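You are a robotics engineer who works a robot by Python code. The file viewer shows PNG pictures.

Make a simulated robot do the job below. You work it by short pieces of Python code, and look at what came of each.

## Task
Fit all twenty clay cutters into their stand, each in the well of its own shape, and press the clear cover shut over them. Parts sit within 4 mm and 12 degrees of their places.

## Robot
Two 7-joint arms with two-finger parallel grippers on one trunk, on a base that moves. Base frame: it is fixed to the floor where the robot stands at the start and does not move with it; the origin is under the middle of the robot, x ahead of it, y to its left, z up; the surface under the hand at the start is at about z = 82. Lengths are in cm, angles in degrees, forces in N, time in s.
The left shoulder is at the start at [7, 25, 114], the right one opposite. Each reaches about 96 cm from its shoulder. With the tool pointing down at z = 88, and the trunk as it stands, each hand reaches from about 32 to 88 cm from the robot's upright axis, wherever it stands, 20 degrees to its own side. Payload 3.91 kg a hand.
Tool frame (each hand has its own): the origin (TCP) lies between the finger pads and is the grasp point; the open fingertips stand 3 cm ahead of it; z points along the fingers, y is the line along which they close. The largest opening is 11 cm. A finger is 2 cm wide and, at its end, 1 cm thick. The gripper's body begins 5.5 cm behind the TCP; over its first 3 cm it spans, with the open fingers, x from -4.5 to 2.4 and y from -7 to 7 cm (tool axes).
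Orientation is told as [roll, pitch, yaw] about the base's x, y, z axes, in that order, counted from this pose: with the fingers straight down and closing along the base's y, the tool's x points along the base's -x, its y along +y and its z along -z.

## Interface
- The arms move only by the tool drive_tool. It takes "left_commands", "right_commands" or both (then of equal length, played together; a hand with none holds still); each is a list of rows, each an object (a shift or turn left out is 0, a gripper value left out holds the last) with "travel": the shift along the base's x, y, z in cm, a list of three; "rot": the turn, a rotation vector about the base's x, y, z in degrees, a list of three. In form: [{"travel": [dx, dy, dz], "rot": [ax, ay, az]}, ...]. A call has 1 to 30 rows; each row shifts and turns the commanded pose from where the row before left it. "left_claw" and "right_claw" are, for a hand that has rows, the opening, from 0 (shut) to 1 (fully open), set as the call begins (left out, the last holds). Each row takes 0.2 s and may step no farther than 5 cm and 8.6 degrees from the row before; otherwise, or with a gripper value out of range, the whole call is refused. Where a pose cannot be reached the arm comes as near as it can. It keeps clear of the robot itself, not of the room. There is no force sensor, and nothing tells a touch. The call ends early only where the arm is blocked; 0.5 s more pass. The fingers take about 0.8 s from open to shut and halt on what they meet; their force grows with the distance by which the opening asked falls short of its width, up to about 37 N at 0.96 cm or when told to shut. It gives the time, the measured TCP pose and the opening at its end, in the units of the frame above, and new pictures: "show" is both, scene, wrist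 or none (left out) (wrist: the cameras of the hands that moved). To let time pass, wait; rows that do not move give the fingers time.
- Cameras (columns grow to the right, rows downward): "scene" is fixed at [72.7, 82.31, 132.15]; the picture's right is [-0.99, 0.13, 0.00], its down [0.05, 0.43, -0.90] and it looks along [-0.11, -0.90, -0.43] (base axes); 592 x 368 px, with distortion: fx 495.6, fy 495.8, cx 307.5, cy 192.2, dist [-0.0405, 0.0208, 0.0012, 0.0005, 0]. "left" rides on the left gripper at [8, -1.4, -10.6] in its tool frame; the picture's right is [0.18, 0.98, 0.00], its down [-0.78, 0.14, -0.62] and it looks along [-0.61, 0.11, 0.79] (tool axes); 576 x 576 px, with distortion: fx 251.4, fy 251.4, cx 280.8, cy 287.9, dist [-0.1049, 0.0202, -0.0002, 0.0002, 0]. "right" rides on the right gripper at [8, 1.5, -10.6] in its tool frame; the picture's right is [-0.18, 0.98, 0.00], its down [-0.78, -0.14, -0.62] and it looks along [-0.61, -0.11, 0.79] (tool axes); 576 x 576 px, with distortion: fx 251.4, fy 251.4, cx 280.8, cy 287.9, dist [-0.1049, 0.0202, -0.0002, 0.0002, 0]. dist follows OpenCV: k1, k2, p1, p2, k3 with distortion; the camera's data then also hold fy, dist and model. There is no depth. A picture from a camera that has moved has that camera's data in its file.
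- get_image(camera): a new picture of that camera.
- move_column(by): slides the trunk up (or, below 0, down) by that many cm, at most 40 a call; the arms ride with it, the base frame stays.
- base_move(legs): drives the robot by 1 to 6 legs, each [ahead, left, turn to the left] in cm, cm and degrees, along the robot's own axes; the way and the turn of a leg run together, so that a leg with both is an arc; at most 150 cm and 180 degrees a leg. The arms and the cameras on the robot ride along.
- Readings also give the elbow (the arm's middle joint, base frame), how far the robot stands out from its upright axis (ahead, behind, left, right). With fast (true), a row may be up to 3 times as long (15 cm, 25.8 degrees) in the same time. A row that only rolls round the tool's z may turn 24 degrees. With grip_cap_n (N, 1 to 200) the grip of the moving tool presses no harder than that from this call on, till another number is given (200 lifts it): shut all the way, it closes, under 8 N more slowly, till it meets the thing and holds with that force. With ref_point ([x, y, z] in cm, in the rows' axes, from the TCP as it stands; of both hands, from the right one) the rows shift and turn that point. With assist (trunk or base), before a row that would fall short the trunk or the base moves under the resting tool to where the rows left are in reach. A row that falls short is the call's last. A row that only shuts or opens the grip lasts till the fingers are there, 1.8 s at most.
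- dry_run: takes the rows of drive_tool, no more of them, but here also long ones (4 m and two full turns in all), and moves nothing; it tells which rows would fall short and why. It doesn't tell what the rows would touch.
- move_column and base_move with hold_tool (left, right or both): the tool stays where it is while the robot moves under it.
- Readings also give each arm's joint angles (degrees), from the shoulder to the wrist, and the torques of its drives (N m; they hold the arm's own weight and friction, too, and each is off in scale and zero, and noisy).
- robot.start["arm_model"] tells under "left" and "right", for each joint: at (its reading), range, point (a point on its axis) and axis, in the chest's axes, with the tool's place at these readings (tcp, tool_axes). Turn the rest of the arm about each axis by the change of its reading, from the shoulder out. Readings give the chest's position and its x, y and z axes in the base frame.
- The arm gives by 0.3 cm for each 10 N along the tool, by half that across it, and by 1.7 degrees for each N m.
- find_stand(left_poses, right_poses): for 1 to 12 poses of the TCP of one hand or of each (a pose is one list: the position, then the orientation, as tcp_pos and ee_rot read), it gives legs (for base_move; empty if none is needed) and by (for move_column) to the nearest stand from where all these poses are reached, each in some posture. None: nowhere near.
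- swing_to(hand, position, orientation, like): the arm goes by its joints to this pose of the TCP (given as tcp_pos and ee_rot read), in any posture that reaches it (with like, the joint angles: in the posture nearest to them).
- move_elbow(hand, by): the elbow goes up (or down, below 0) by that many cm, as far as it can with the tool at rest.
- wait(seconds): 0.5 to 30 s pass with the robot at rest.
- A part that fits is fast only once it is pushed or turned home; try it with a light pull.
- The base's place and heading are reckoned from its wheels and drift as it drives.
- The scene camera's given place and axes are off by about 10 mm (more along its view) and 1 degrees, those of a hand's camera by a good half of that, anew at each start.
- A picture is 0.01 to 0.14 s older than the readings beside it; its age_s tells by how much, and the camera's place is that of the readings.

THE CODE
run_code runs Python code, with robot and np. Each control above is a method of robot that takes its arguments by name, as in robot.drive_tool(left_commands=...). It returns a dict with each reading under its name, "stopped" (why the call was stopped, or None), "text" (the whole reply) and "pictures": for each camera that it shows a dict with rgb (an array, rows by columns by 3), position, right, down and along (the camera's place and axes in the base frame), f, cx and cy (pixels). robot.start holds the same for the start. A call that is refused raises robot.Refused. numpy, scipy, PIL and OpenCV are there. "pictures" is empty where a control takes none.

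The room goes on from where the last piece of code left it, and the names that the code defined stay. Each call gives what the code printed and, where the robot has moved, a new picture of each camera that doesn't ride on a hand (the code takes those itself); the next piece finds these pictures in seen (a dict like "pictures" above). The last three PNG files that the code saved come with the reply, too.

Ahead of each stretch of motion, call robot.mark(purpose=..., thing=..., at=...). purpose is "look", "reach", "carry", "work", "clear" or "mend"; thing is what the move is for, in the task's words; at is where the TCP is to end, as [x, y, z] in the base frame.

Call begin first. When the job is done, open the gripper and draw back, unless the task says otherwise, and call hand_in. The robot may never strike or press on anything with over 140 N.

Request:
begin()

```text
The code runs in /workdir/runs/start0.
clock: 0.0
left_tcp_pos: [52.65, 34.45, 108.95]
left_ee_rot: [-0.1, 0.1, 0.0]
left_grip_width: 10.99
left_joint angles: [82.5, 59.0, -58.2, 108.5, 94.4, -115.2, 49.3]
left_joint torques: [19.58, 2.42, 7.92, -3.02, 0.09, -0.02, 0.3]
left_elbow: [29.01, 58.62, 111.88]
right_tcp_pos: [40.01, -13.49, 107.19]
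right_ee_rot: [-0.1, 0.1, 0.0]
right_grip_width: 11.0
right_joint angles: [81.7, 35.8, -58.0, 129.2, -77.8, 115.2, -85.8]
right_joint torques: [18.65, 1.31, 7.52, -2.28, -0.22, -0.23, -0.04]
right_elbow: [40.15, -47.02, 110.13]
trunk travel left (down, up): [-57.5, 36.5]
robot x, y, heading: [0.18, 0.02, -0.2]
stands out: [58.4, 29.0, 66.9, 55.2]
chest position: [0.49, -0.03, 113.94]
chest axes: [[1.0, 0.0, -0.0036], [0.0, 1.0, -0.0007], [0.0036, 0.0007, 1.0]]
at 0 s; pictures: scene
```

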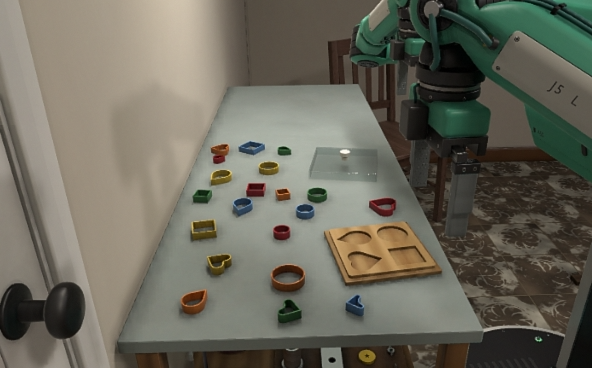

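```python
from PIL import Image
import cv2, json
print(robot.start.keys())
print({k:v for k,v in robot.start.items() if k not in ('pictures',)})
P={}
for c in ['scene','left','right']:
    r=robot.get_image(camera=c)
    p=r['pictures'][c]
    P[c]=p
    print(c,{k:v for k,v in p.items() if k!='rgb'})
    im=Image.fromarray(p['rgb'])
    im=im.resize((im.width*2,im.height*2),Image.LANCZOS)
    im.save(f'{c}0.png')
```

```text
dict_keys(['stopped', 'text', 'clock', 'left_tcp_pos', 'left_ee_rot', 'left_grip_width', 'left_joint angles', 'left_joint torques', 'left_elbow', 'right_tcp_pos', 'right_ee_rot', 'right_grip_width', 'right_joint angles', 'right_joint torques', 'right_elbow', 'trunk travel left (down, up)', 'robot x, y, heading', 'stands out', 'chest position', 'chest axes', 'pictures', 'arm_model'])
{'stopped': None, 'text': 'clock: 0.0\nleft_tcp_pos: [52.65, 34.45, 108.95]\nleft_ee_rot: [-0.1, 0.1, 0.0]\nleft_grip_width: 10.99\nleft_joint angles: [82.5, 59.0, -58.2, 108.5, 94.4, -115.2, 49.3]\nleft_joint torques: [19.58, 2.42, 7.92, -3.02, 0.09, -0.02, 0.3]\nleft_elbow: [29.01, 58.62, 111.88]\nright_tcp_pos: [40.01, -13.49, 107.19]\nright_ee_rot: [-0.1, 0.1, 0.0]\nright_grip_width: 11.0\nright_joint angles: [81.7, 35.8, -58.0, 129.2, -77.8, 115.2, -85.8]\nright_joint torques: [18.65, 1.31, 7.52, -2.28, -0.22, -0.23, -0.04]\nright_elbow: [40.15, -47.02, 110.13]\ntrunk travel left (down, up): [-57.5, 36.5]\nrobot x, y, heading: [0.18, 0.02, -0.2]\nstands out: [58.4, 29.0, 66.9, 55.2]\nchest position: [0.49, -0.03, 113.94]\nchest axes: [[1.0, 0.0, -0.0036], [0.0, 1.0, -0.0007], [0.0036, 0.0007, 1.0]]', 'clock': 0.0, 'left_tcp_pos': [52.65, 34.45, 108.95], 'left_ee_rot': [-0.1, 0.1, 0.0], 'left_grip_width': 10.99, 'left_joint angles': [82.5, 59.0, -58.2, 108.5, 94.4,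 -115.2, 49.3], 'left_joint torques': [19.58, 2.42, 7.92, -3.02, 0.09, -0.02, 0.3], 'left_elbow': [29.01, 58.62, 111.88], 'right_tcp_pos': [40.01, -13.49, 107.19], 'right_ee_rot': [-0.1, 0.1, 0.0], 'right_grip_width': 11.0, 'right_joint angles': [81.7, 35.8, -58.0, 129.2, -77.8, 115.2, -85.8], 'right_joint torques': [18.65, 1.31, 7.52, -2.28, -0.22, -0.23, -0.04], 'right_elbow': [40.15, -47.02, 110.13], 'trunk travel left (down, up)': [-57.5, 36.5], 'robot x, y, heading': [0.18, 0.02, -0.2], 'stands out': [58.4, 29.0, 66.9, 55.2], 'chest position': [0.49, -0.03, 113.94], 'chest axes': [[1.0, 0.0, -0.0036], [0.0, 1.0, -0.0007], [0.0036, 0.0007, 1.0]], 'arm_model': {'left': {'at': [82.5, 59.05, -58.16, 108.48, 94.44, -115.2, 49.32], 'range': [[-66.0, 170.0], [-23.0, 147.0], [-147.0, 147.0], [2.0, 144.0], [-164.0, 164.0], [-115.0, 115.0], [-172.0, 172.0]], 'point': [[6.59, 17.36, 0.07], [6.59, 24.92, 0.07], [12.71, 35.21, -0.7], [28.57, 58.35, -1.65], [36.99, 51.58, 3.58], [51.77, 34.3, 14.37], [51.8, 34.31, 8.87]], 'axis': [[0.0, -1.0, -0.0007], [0.1269, -0.0007, 0.9919], [-0.5102, -0.8576, 0.0647], [0.341, -0.2707, -0.9002], [-0.5872, 0.6865, -0.4289], [-0.7583, -0.6519, -0.0052], [-0.0061, -0.0008, 1.0]], 'slides': [False, False, False, False, False, False, False], 'tcp': [51.89, 34.32, -4.63], 'tool_axes': [[-1.0, -0.0001, -0.0061], [-0.0001, 1.0, 0.0008], [0.0061, 0.0008, -1.0]]}, 'right': {'at': [81.65, 35.79, -58.0, 129.2, -77.75, 115.16, -85.79], 'range': [[-66.0, 170.0], [-23.0, 147.0], [-147.0, 147.0], [2.0, 144.0], [-164.0, 164.0], [-115.0, 115.0], [-172.0, 172.0]], 'point': [[6.59, -17.52, 0.05], [6.59, -25.08, 0.04], [16.22, -32.09, -1.34], [39.84, -47.09, -3.66], [40.99, -36.44, 1.77], [39.25, -13.74, 12.47], [39.29, -13.74, 6.97]], 'axis': [[0.0, -1.0, -0.0007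], [-0.1416, 0.0007, -0.9899], [0.803, -0.5847, -0.1153], [-0.1867, -0.4305, 0.8831], [-0.0689, 0.9024, 0.4254], [-0.9973, -0.0732, -0.0063], [0.0062, 0.0007, -1.0]], 'slides': [False, False, False, False, False, False, False], 'tcp': [39.37, -13.73, -6.53], 'tool_axes': [[-1.0, 0.0003, -0.0062], [0.0003, 1.0, 0.0007], [0.0062, 0.0007, -1.0]]}}}
scene {'position': array([ 72.7 ,  82.31, 132.15]), 'right': array([-0.992 ,  0.1262,  0.    ]), 'down': array([ 0.0543,  0.4267, -0.9027]), 'along': array([-0.1139, -0.8955, -0.4302]), 'f': 495.6, 'cx': 307.5, 'cy': 192.2, 'fy': 495.8, 'dist': array([-0.0405,  0.0208,  0.0012,  0.0005,  0.    ]), 'model': 'radial', 'age_s': 0.111}
left {'position': array([ 44.81,  32.99, 119.44]), 'right': array([-1.788e-01,  9.839e-01,  3.000e-04]), 'down': array([0.777 , 0.141 , 0.6136]), 'along': array([ 0.6036,  0.1098, -0.7896]), 'f': 251.4, 'cx': 280.8, 'cy': 287.9, 'fy': 251.4, 'dist': array([-0.1049,  0.0202, -0.0002,  0.0002,  0.    ]), 'model': 'radial', 'age_s': 0.136}
right {'position': array([ 32.24, -12.2 , 117.67]), 'right': array([ 0.1792,  0.9838, -0.001 ]), 'down': array([ 0.7767, -0.1408,  0.6139]), 'along': array([ 0.6038, -0.1107, -0.7893]), 'f': 251.4, 'cx': 280.8, 'cy': 287.9, 'fy': 251.4, 'dist': array([-0.1049,  0.0202, -0.0002,  0.0002,  0.    ]), 'model': 'radial', 'age_s': 0.119}
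at 0 s; pictures: scene0.png, left0.png, right0.png
```

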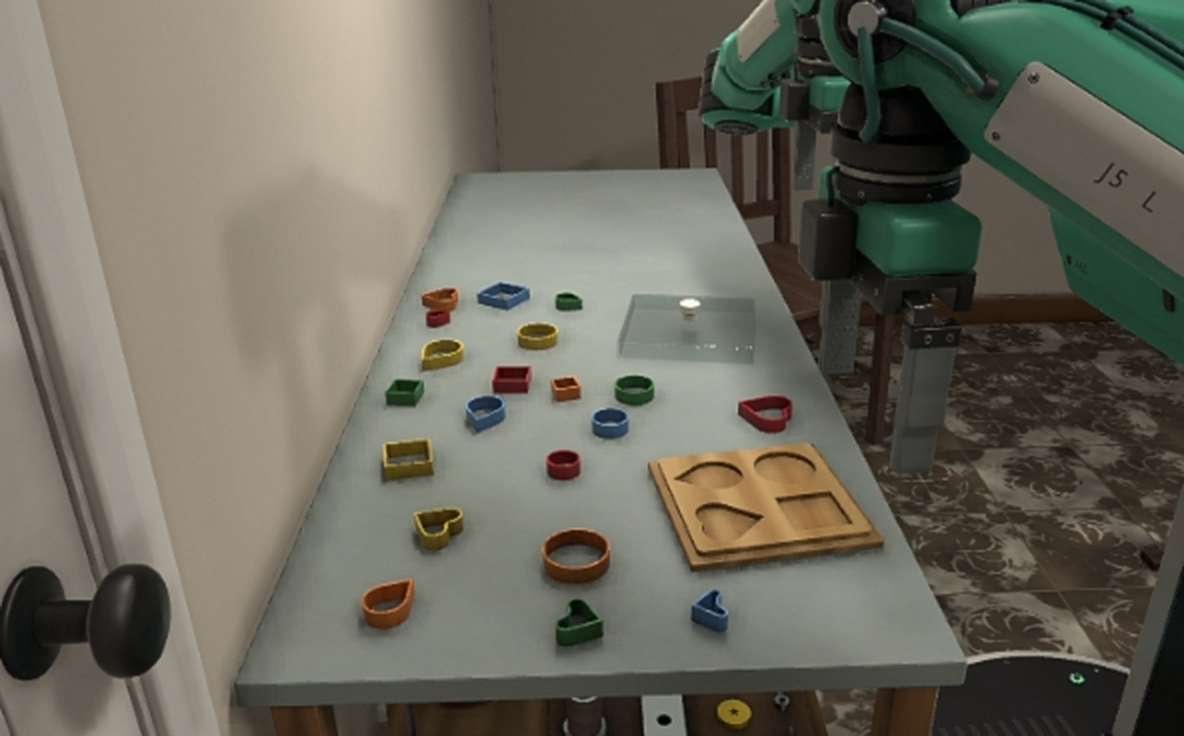

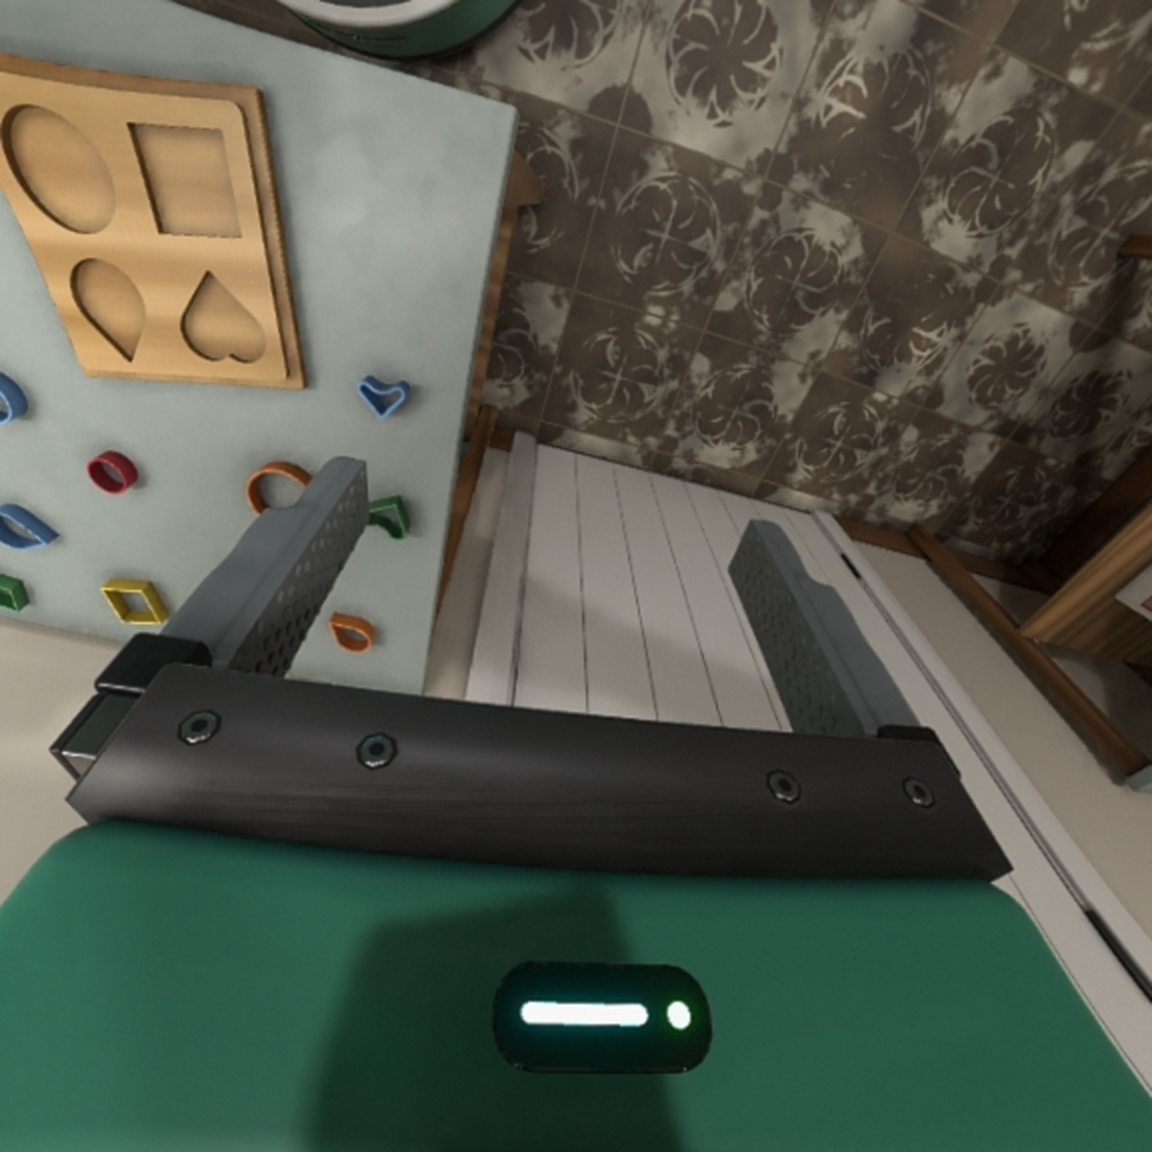

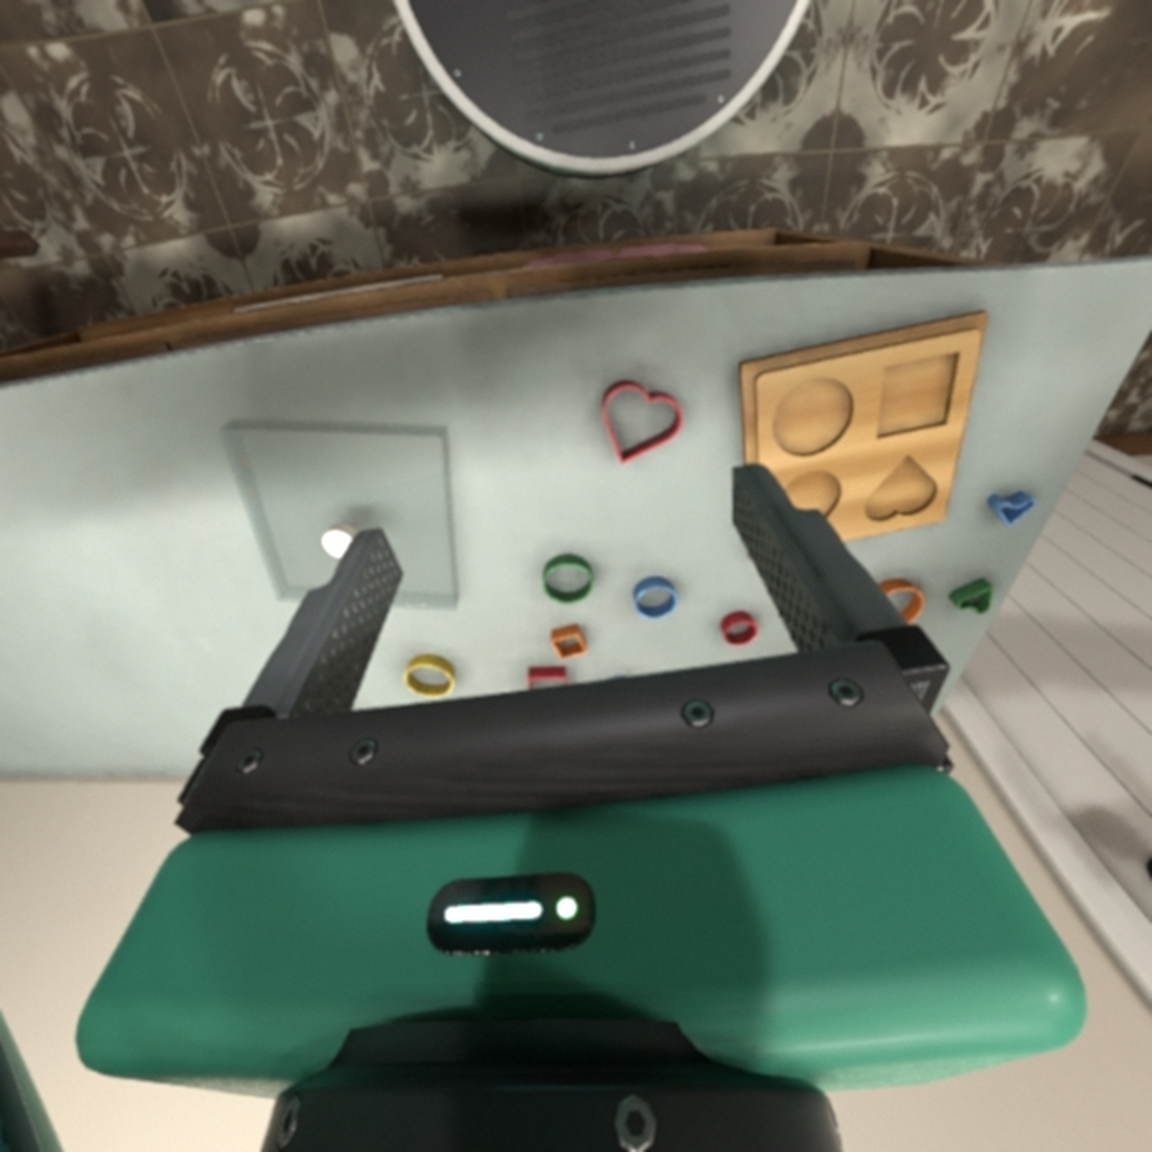

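```python
import cv2, numpy as np
from PIL import Image, ImageDraw
from scipy.spatial.transform import Rotation as Rot
def camR(p): 
    R=np.array([p['right'],p['down'],p['along']],float)
    U,S,Vt=np.linalg.svd(R); return U@Vt
def proj(p,X):
    X=np.asarray(X,float); sh=X.shape[:-1]
    Xc=(X.reshape(-1,3)-p['position'])@camR(p).T
    x=Xc[:,0]/Xc[:,2]; y=Xc[:,1]/Xc[:,2]
    k1,k2,p1,p2,k3=p['dist']; r2=x*x+y*y
    d=1+k1*r2+k2*r2*r2+k3*r2**3
    xd=x*d+2*p1*x*y+p2*(r2+2*x*x); yd=y*d+p1*(r2+2*y*y)+2*p2*x*y
    uv=np.stack([p['f']*xd+p['cx'],p['fy']*yd+p['cy']],-1)
    uv[Xc[:,2]<=0.1]=-1e4
    return uv.reshape(sh+(2,))
def ray(p,uv):
    uv=np.asarray(uv,float).reshape(-1,1,2)
    K=np.array([[p['f'],0,p['cx']],[0,p['fy'],p['cy']],[0,0,1]])
    n=cv2.undistortPointsIter(uv,K,np.array(p['dist']),None,None,(3,50,1e-9)).reshape(-1,2)
    d=np.c_[n,np.ones(len(n))]@camR(p)
    return d/np.linalg.norm(d,axis=1,keepdims=True)
def onz(p,uv,z):
    d=ray(p,uv); t=(z-p['position'][2])/d[:,2]
    return p['position']+d*t[:,None]
def ortho(p,z,x0,x1,y0,y1,s=15,grid=5,rgb=None):
    # image up = +x, left = +y
    xs=x1-(np.arange(int((x1-x0)*s))+.5)/s; ys=y1-(np.arange(int((y1-y0)*s))+.5)/s
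    X,Y=np.meshgrid(xs,ys,indexing='ij')
    uv=proj(p,np.stack([X,Y,np.full_like(X,z)],-1)).astype(np.float32)
    im=cv2.remap(p['rgb'] if rgb is None else rgb,uv[...,0],uv[...,1],cv2.INTER_CUBIC)
    if grid:
        im=im.copy()
        for x in np.arange(np.ceil(x0/grid)*grid,x1,grid):
            r=int((x1-x)*s); cv2.line(im,(0,r),(12,r),(255,255,0),1); cv2.putText(im,f'{x:g}',(14,r+4),0,0.4,(255,255,0),1)
            for y in np.arange(np.ceil(y0/grid)*grid,y1,grid):
                c=int((y1-y)*s); cv2.drawMarker(im,(c,r),(255,255,0),cv2.MARKER_CROSS,5,1)
        for y in np.arange(np.ceil(y0/grid)*grid,y1,grid):
            c=int((y1-y)*s); cv2.putText(im,f'{y:g}',(c-8,12),0,0.4,(255,255,0),1)
    return im
def save(im,n): Image.fromarray(im).save(n)
for c in P: save(ortho(P[c],82.0 if c!='scene' else 82.0,35,100,-55,35,s=14),f'o_{c}.png')
```

```text
at 0 s; pictures: o_scene.png, o_left.png, o_right.png
```

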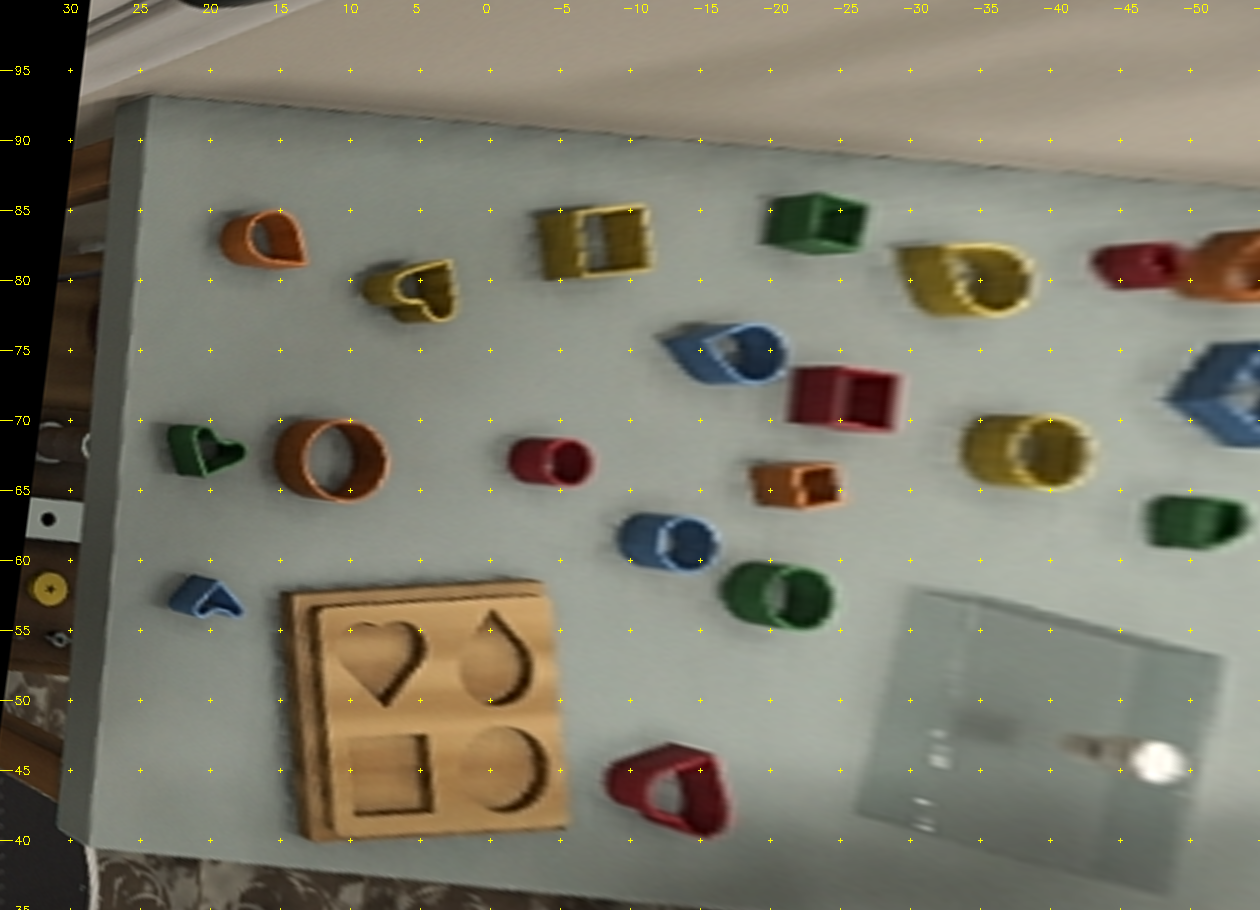

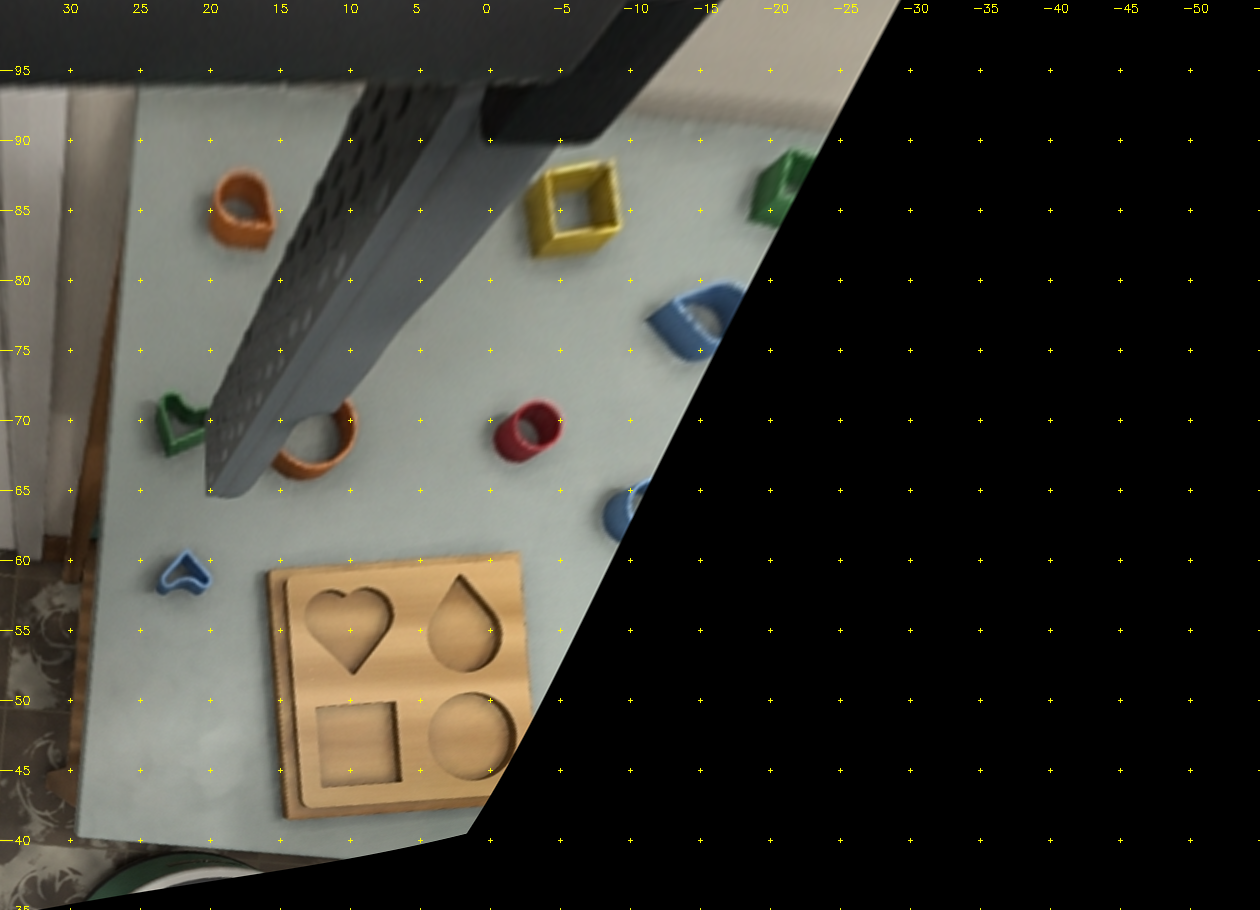

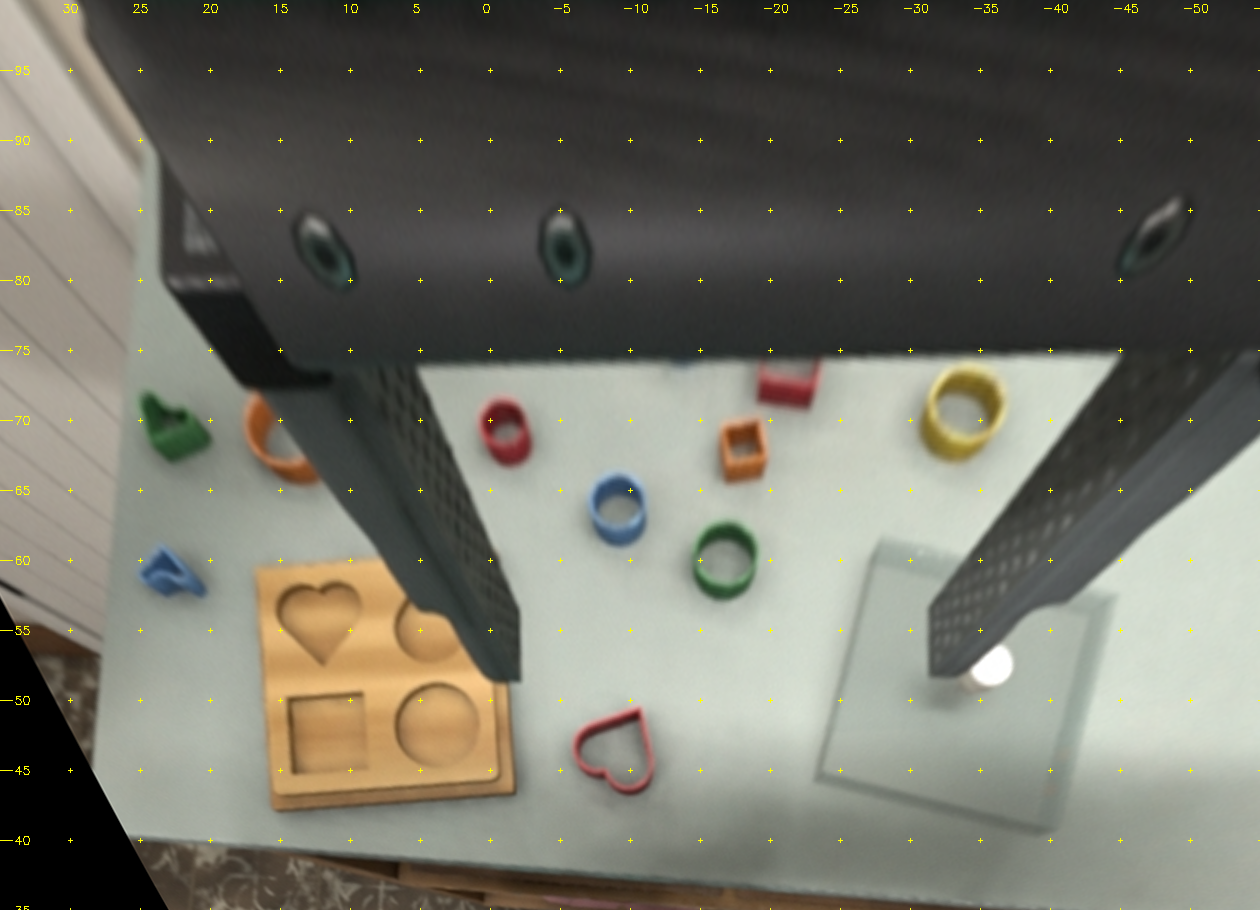

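```python
def crop(p,u0,v0,u1,v1,s=6,rgb=None):
    im=(p['rgb'] if rgb is None else rgb)[v0:v1,u0:u1]
    return cv2.resize(im,None,fx=s,fy=s,interpolation=cv2.INTER_CUBIC)
def avg(c,n=6):
    ims=[robot.get_image(camera=c)['pictures'][c] for i in range(n)]
    p=dict(ims[0]); p['rgb']=np.mean([q['rgb'] for q in ims],0).round().astype(np.uint8)
    print(c,np.std([q['rgb'].astype(float) for q in ims],0).mean(), [np.round(q['position'],2) for q in ims[:3]])
    return p
A0={c:avg(c) for c in ['scene','left','right']}
save(crop(A0['scene'],170,130,450,330,5),'a.png')
save(crop(A0['left'],0,20,220,340,4),'b.png')
save(crop(A0['right'],260,140,530,350,5),'c.png')
import os; print(os.cpu_count())
for h,pos in [('left',[85,17,86]),('left',[84,-4.5,86]),('right',[84,-4.5,86]),('right',[86,-20,86]),('right',[83,-49,86]),('right',[55,10,87]),('left',[47,1,87])]:
    d=np.array(pos)-np.array(robot.start[h+'_tcp_pos'])
    r=robot.dry_run(**{h+'_commands':[{'travel':d.tolist()}]})
    print(h,pos,r['text'])
```

```text
scene 0.6636898311345073 [array([ 72.7 ,  82.31, 132.15]), array([ 72.7 ,  82.31, 132.15]), array([ 72.7 ,  82.31, 132.15])]
left 3.181248478680696 [array([ 44.81,  32.99, 119.44]), array([ 44.81,  32.99, 119.44]), array([ 44.81,  32.99, 119.44])]
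right 3.9121017806639395 [array([ 32.24, -12.2 , 117.67]), array([ 32.24, -12.2 , 117.67]), array([ 32.24, -12.2 , 117.67])]
2
left [85, 17, 86] left hand would fall short: row 1 (row 1: the arm is stretched; short by 2.1 cm and 0.0 degrees; no clear posture reaches the last pose from here; it does with the base 10.0 cm ahead and 0.0 to the left; it does with the tool turned by [0.0, -30.0, 0.0] degrees about the base axes; with assist the robot looks for a place from which the rows are in reach)
left [84, -4.5, 86] left hand would fall short: row 1 (row 1: the arm is stretched; short by 7.2 cm and 0.0 degrees; no clear posture reaches the last pose from here; it does with the base 20.0 cm ahead and 0.0 to the left; with assist the robot looks for a place from which the rows are in reach)
right [84, -4.5, 86] right hand would fall short: row 1 (row 1: the arm is stretched; short by 3.3 cm and 0.0 degrees; no clear posture reaches the last pose from here; it does with the base 10.0 cm ahead and 0.0 to the left; it does with the tool turned by [0.0, -30.0, 0.0] degrees about the base axes; with assist the robot looks for a place from which the rows are in reach)
right [86, -20, 86] right hand would fall short: row 1 (row 1: joint 7 at its end (1 is at the shoulder); short by 2.8 cm and 0.0 degrees; no clear posture reaches the last pose from here; it does with the base 10.0 cm ahead and 0.0 to the left; it does with the tool turned by [0.0, -30.0, 0.0] degrees about the base axes; with assist the robot looks for a place from which the rows are in reach)
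right [83, -49, 86] right hand would fall short: row 1 (row 1: joint 7 at its end (1 is at the shoulder); short by 8.3 cm and 0.0 degrees; no clear posture reaches the last pose from here; it does with the base 10.0 cm ahead and 0.0 to the left; it does with the tool turned by [0.0, -30.0, 0.0] degrees about the base axes; with assist the robot looks for a place from which the rows are in reach)
right [55, 10, 87] every row is in reach
left [47, 1, 87] every row is in reach
at 0 s; pictures: scene, a.png, b.png, c.png
```

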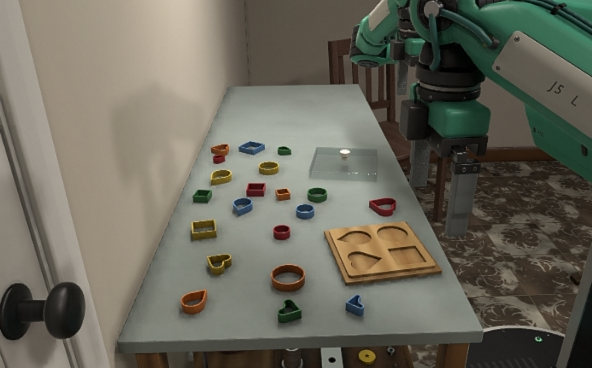

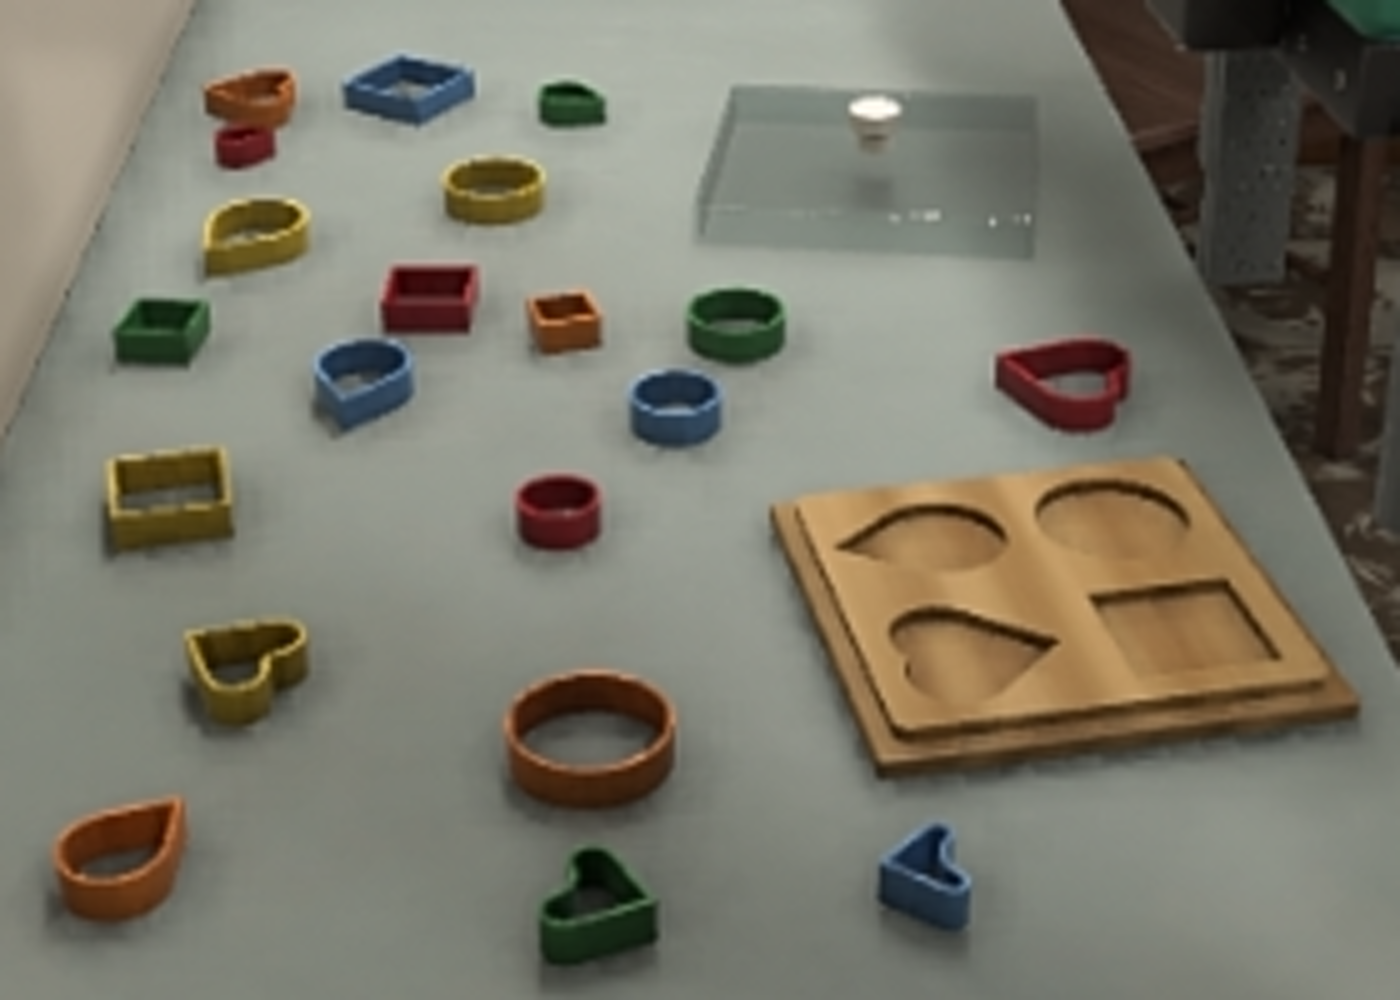

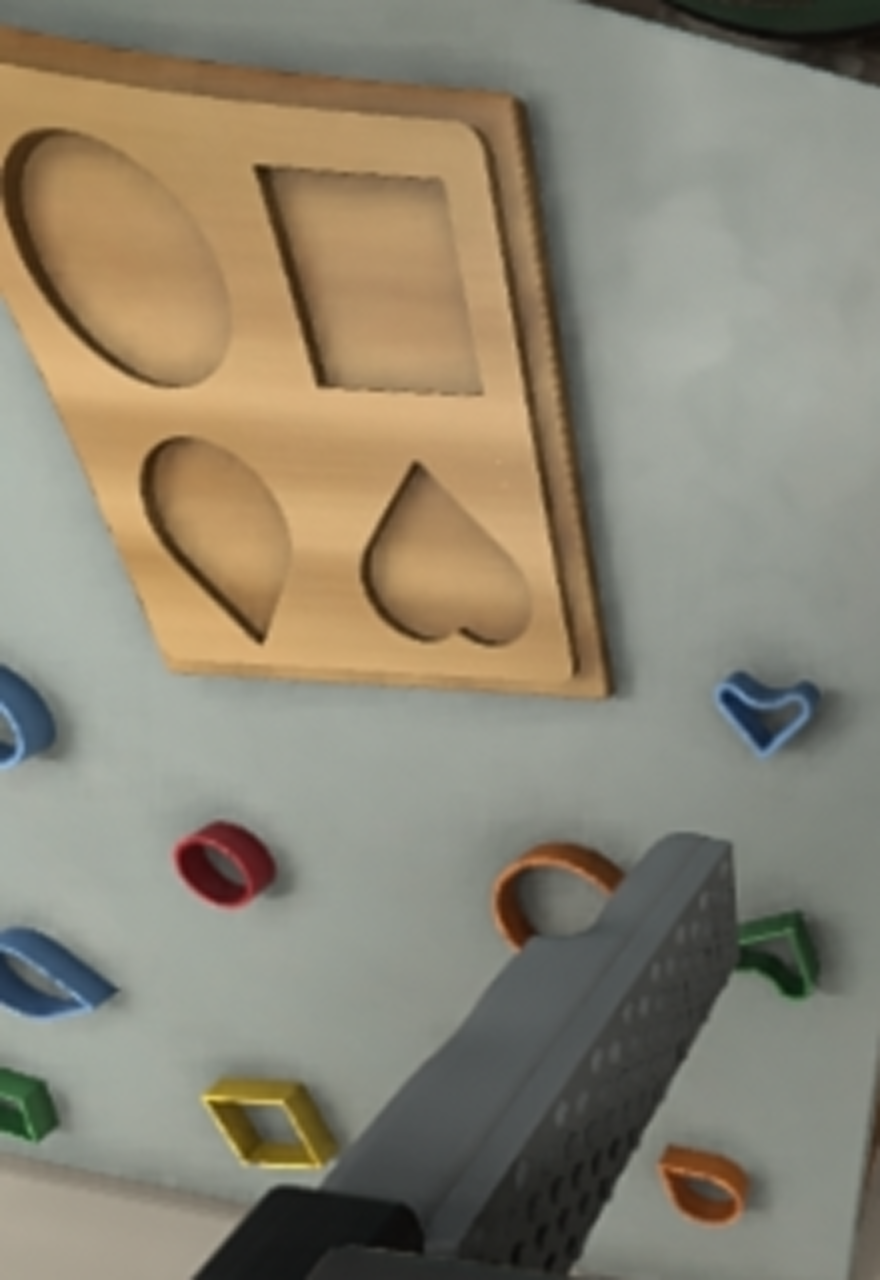

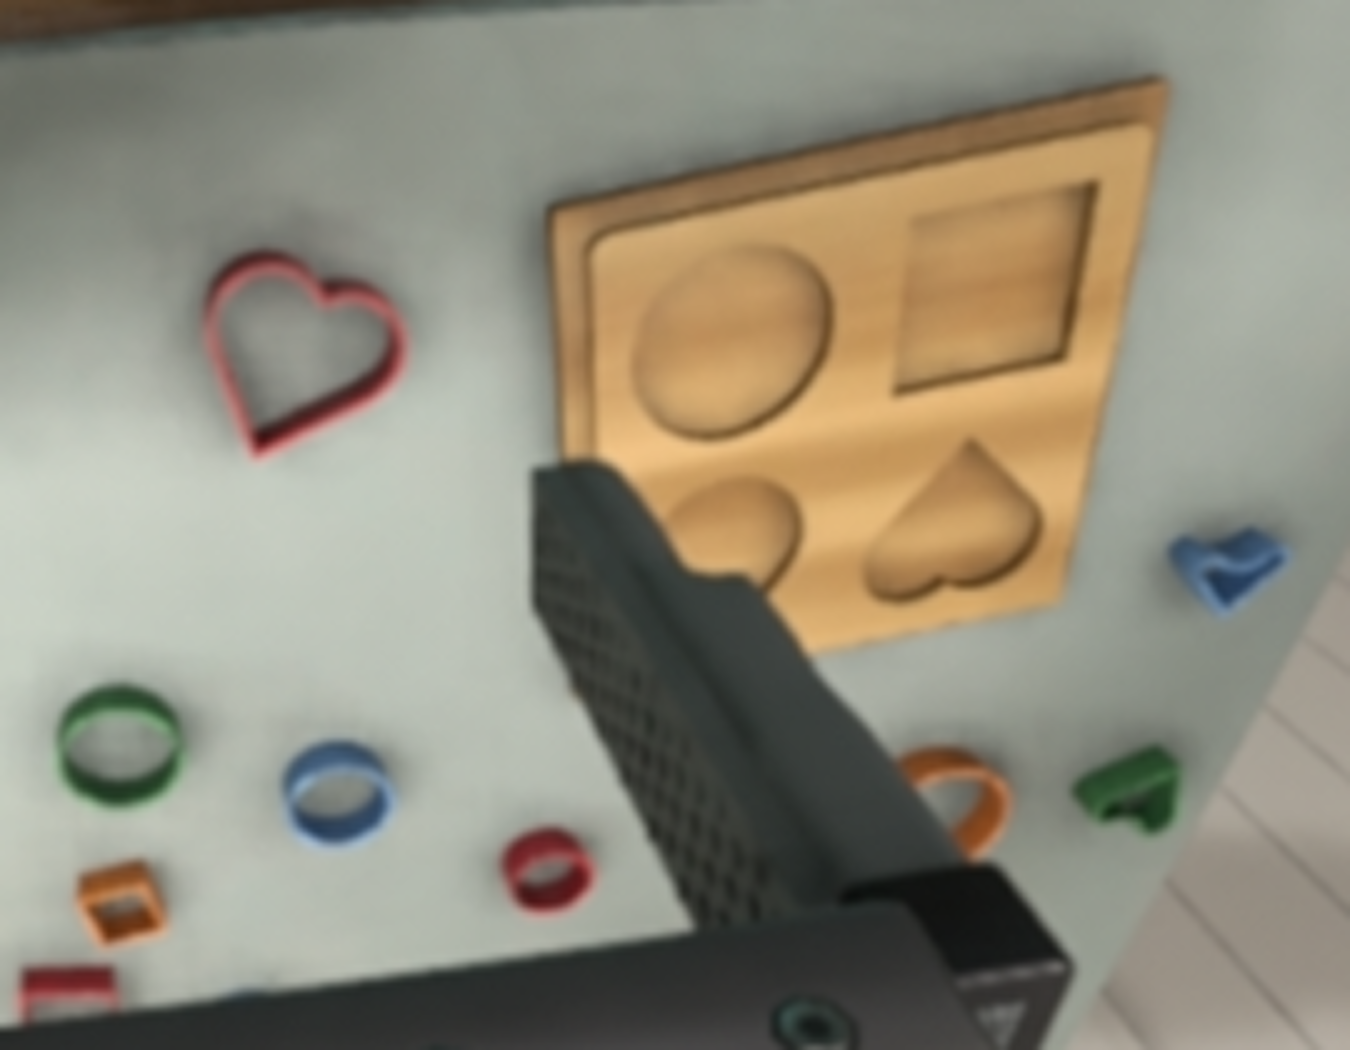

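```python
save(crop(A0['scene'],100,280,592,368,3),'a.png')
save(crop(A0['right'],100,0,576,200,3),'b.png')
save(crop(A0['left'],60,0,330,380,3),'c.png')
```

```text
at 0 s; pictures: a.png, b.png, c.png
```

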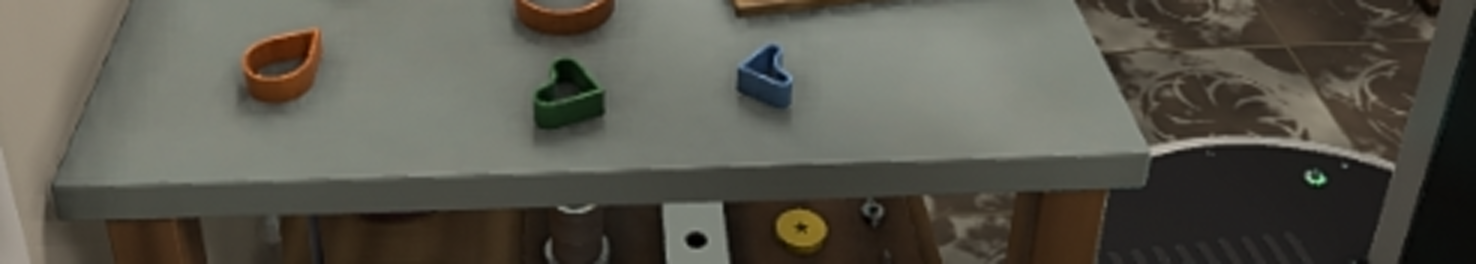

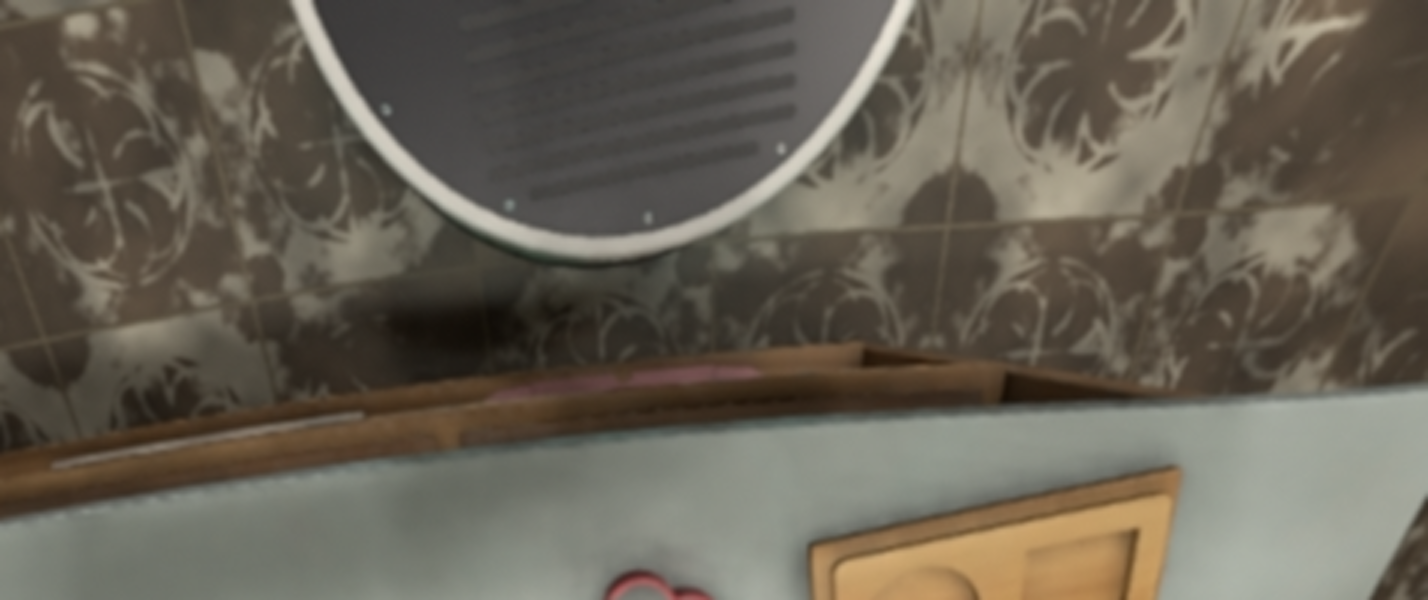

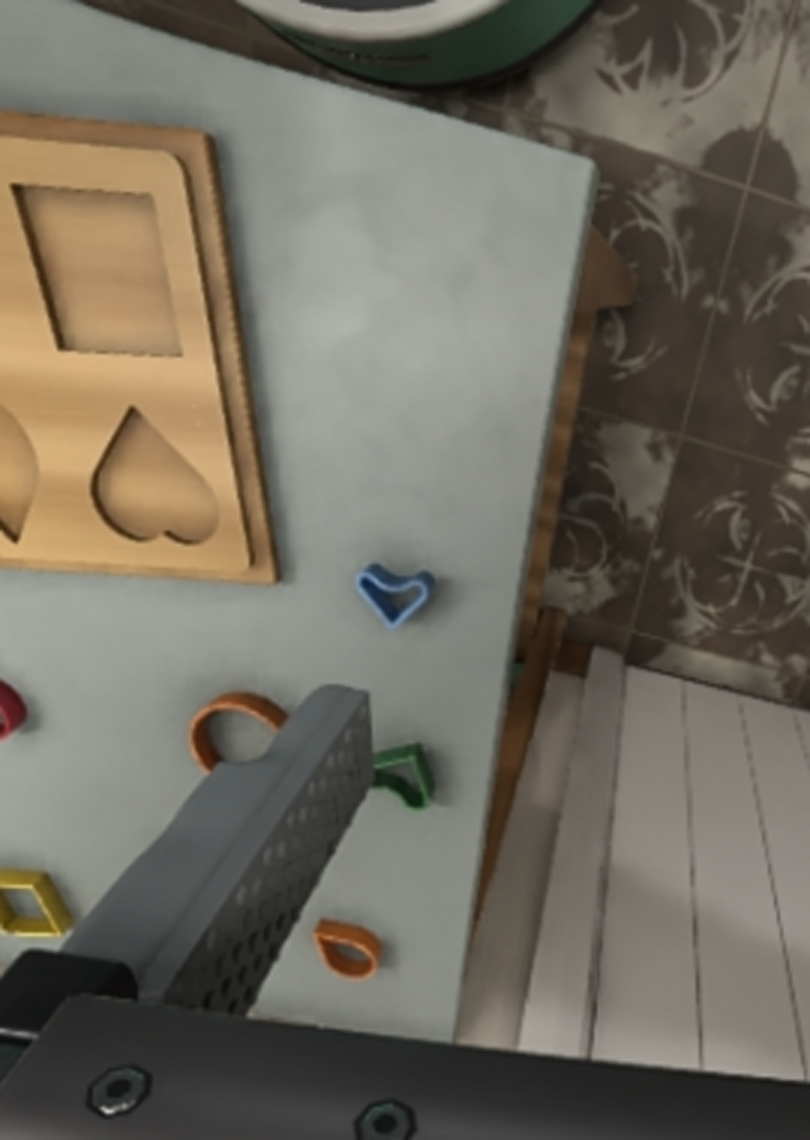

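```python
from scipy.optimize import least_squares
def S(u,v): return (170+(u+.5)/5-.5,130+(v+.5)/5-.5)
def L(u,v): return ((u+.5)/4-.5,20+(v+.5)/4-.5)
def R_(u,v): return (260+(u+.5)/5-.5,140+(v+.5)/5-.5)
pts={ # name: (level, obs)
 'sq_xm_yp':('top',dict(scene=S(1281,660),left=L(441,179),right=R_(1100,181))),
 'sq_xm_ym':('top',dict(scene=S(1228,578),left=L(253,165),right=R_(912,220))),
 'sq_xp_ym':('top',dict(scene=S(1088,594),left=L(317,386),right=R_(893,397))),
 'sq_xp_yp':('top',dict(scene=S(1134,676),left=L(484,395),right=R_(1067,361))),
 'h_tip':('top',dict(scene=S(1062,641),left=L(417,459),right=R_(970,436))),
 'h_notch':('top',dict(scene=S(908,661),left=L(460,630),right=R_(943,583))),
 'd_tip':('top',dict(scene=S(834,546),left=L(262,646))),
 'redc':('cut',dict(scene=S(559,496),left=L(210,876),right=R_(549,880))),
 'bluec':('cut',dict(scene=S(675,391),right=R_(338,804))),
 'greenc':('cut',dict(scene=S(736,309),right=R_(120,756))),
 'rh_tip':('cut',dict(scene=S(996,352),right=R_(254,460))),
 'bh_tip':('cut',dict(scene=S(879,866),left=L(764,757),right=R_(1226,612))),
 'od_tip':('cut',dict(scene=S(184,797),left=L(660,1160))),
 'tcorner':('tab',dict(scene=(100+1148/3,280+151/3),left=(60+596/3,160/3))),
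}
def corr(p,d):
    q=dict(p); R=camR(p); dR=Rot.from_rotvec(np.radians(d[3:])).as_matrix()
    R2=dR@R; q['right'],q['down'],q['along']=R2; q['position']=p['position']+R.T@d[:3]
    return q
names=list(pts); lev=['top','cut','tab']
def unpack(x):
    cams={c:corr(A0[c],x[6*i:6*i+6]) for i,c in enumerate(['scene','left','right'])}
    z=dict(zip(lev,x[18:21])); X={n:np.r_[x[21+2*i:23+2*i],z[pts[n][0]]] for i,n in enumerate(names)}
    return cams,z,X
def res(x):
    cams,z,X=unpack(x); r=[]
    for n in names:
        for c,uv in pts[n][1].items(): r+=list((proj(cams[c],X[n])-uv)/0.5)
    r+=list(x[0:3]/0.8)+list(x[3:6]/0.7)+list(x[6:9]/0.4)+list(x[9:12]/0.4)+list(x[12:15]/0.4)+list(x[15:18]/0.4)
    return np.array(r)
x0=np.r_[np.zeros(18),83.2,83.6,82,np.concatenate([onz(A0['scene'],pts[n][1]['scene'],83)[0,:2] for n in names])]
s=least_squares(res,x0,loss='soft_l1'); cams0,z0,X0=unpack(s.x)
print(np.round(s.x[:18].reshape(3,6),2),z0,np.abs(res(s.x)).max(),res(s.x).std())
for n in X0: print(n,X0[n].round(2))
# base rim
rim=np.array([(292,5),(350,130),(420,197),(500,245),(590,258),(680,245),(770,200),(850,115),(915,5)])/3+[100,0]
for z in (15,20,25,30,35):
    Q=onz(cams0['right'],rim,z); print(z,np.hypot(Q[:,0],Q[:,1]).round(1),Q[4].round(1))
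for z in (15,25,45,55):
    print('shelf',z,onz(cams0['right'],np.array([(862,344),(600,362),(300,402),(1003,368),(450,410)])/3+[100,0],z).round(1).tolist())
print('edge',onz(cams0['right'],np.array([(1400,385),(1000,405),(600,440),(10,520)])/3+[100,0],z0['tab']).round(1).tolist())
save(ortho(cams0['scene'],z0['cut'],35,100,-58,32,s=14),'a.png')
```

```text
[[ 0.44 -0.24 -0.34  0.75  1.1  -0.27]
 [-0.13 -0.15  0.98  0.39  0.02 -0.29]
 [ 0.04  0.14 -0.35  0.32 -0.07 -0.05]] {'top': np.float64(83.51077211812657), 'cut': np.float64(83.47391329292162), 'tab': np.float64(82.03287511714446)} 2.4389943415925552 0.6294890054588602
sq_xm_yp [44.45 13.47 83.51]
sq_xm_ym [44.81  8.16 83.51]
sq_xp_ym [50.15  8.53 83.51]
sq_xp_yp [49.82 13.87 83.51]
h_tip [51.89 11.35 83.51]
h_notch [57.31 11.77 83.51]
d_tip [58.72  4.19 83.51]
redc [68.74 -1.27 83.47]
bluec [63.28 -9.17 83.47]
greenc [ 59.68 -16.63  83.47]
rh_tip [ 49.15 -10.73  83.47]
bh_tip [60.33 22.58 83.47]
od_tip [81.91 16.44 83.47]
tcorner [41.07 29.76 82.03]
15 [31.7 31.5 30.4 30.1 29.3 29.3 29.9 30.3 31.4] [28.7 -6.1 15. ]
20 [30.9 31.2 30.4 30.3 29.5 29.4 29.6 29.5 30. ] [28.8 -6.4 20. ]
25 [30.1 30.9 30.4 30.4 29.8 29.5 29.3 28.7 28.7] [29.  -6.7 25. ]
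30 [29.5 30.6 30.5 30.6 30.  29.6 29.1 28.1 27.6] [29.2 -7.  30. ]
35 [28.9 30.4 30.5 30.8 30.2 29.7 28.9 27.5 26.5] [29.3 -7.3 35. ]
shelf 15 [[42.0, 24.4, 15.0], [39.2, -6.5, 15.0], [36.5, -42.8, 15.0], [46.8, 41.9, 15.0], [41.1, -25.1, 15.0]]
shelf 25 [[41.1, 20.9, 25.0], [38.5, -7.0, 25.0], [36.1, -39.8, 25.0], [45.4, 36.7, 25.0], [40.2, -23.8, 25.0]]
shelf 45 [[39.1, 13.8, 45.0], [37.2, -8.1, 45.0], [35.2, -33.9, 45.0], [42.5, 26.2, 45.0], [38.5, -21.3, 45.0]]
shelf 55 [[38.2, 10.2, 55.0], [36.5, -8.7, 55.0], [34.8, -30.9, 55.0], [41.1, 20.9, 55.0], [37.6, -20.1, 55.0]]
edge [[40.2, 25.2, 82.0], [38.7, 6.8, 82.0], [37.6, -10.6, 82.0], [35.2, -38.2, 82.0]]
at 0 s; pictures: a.png
```

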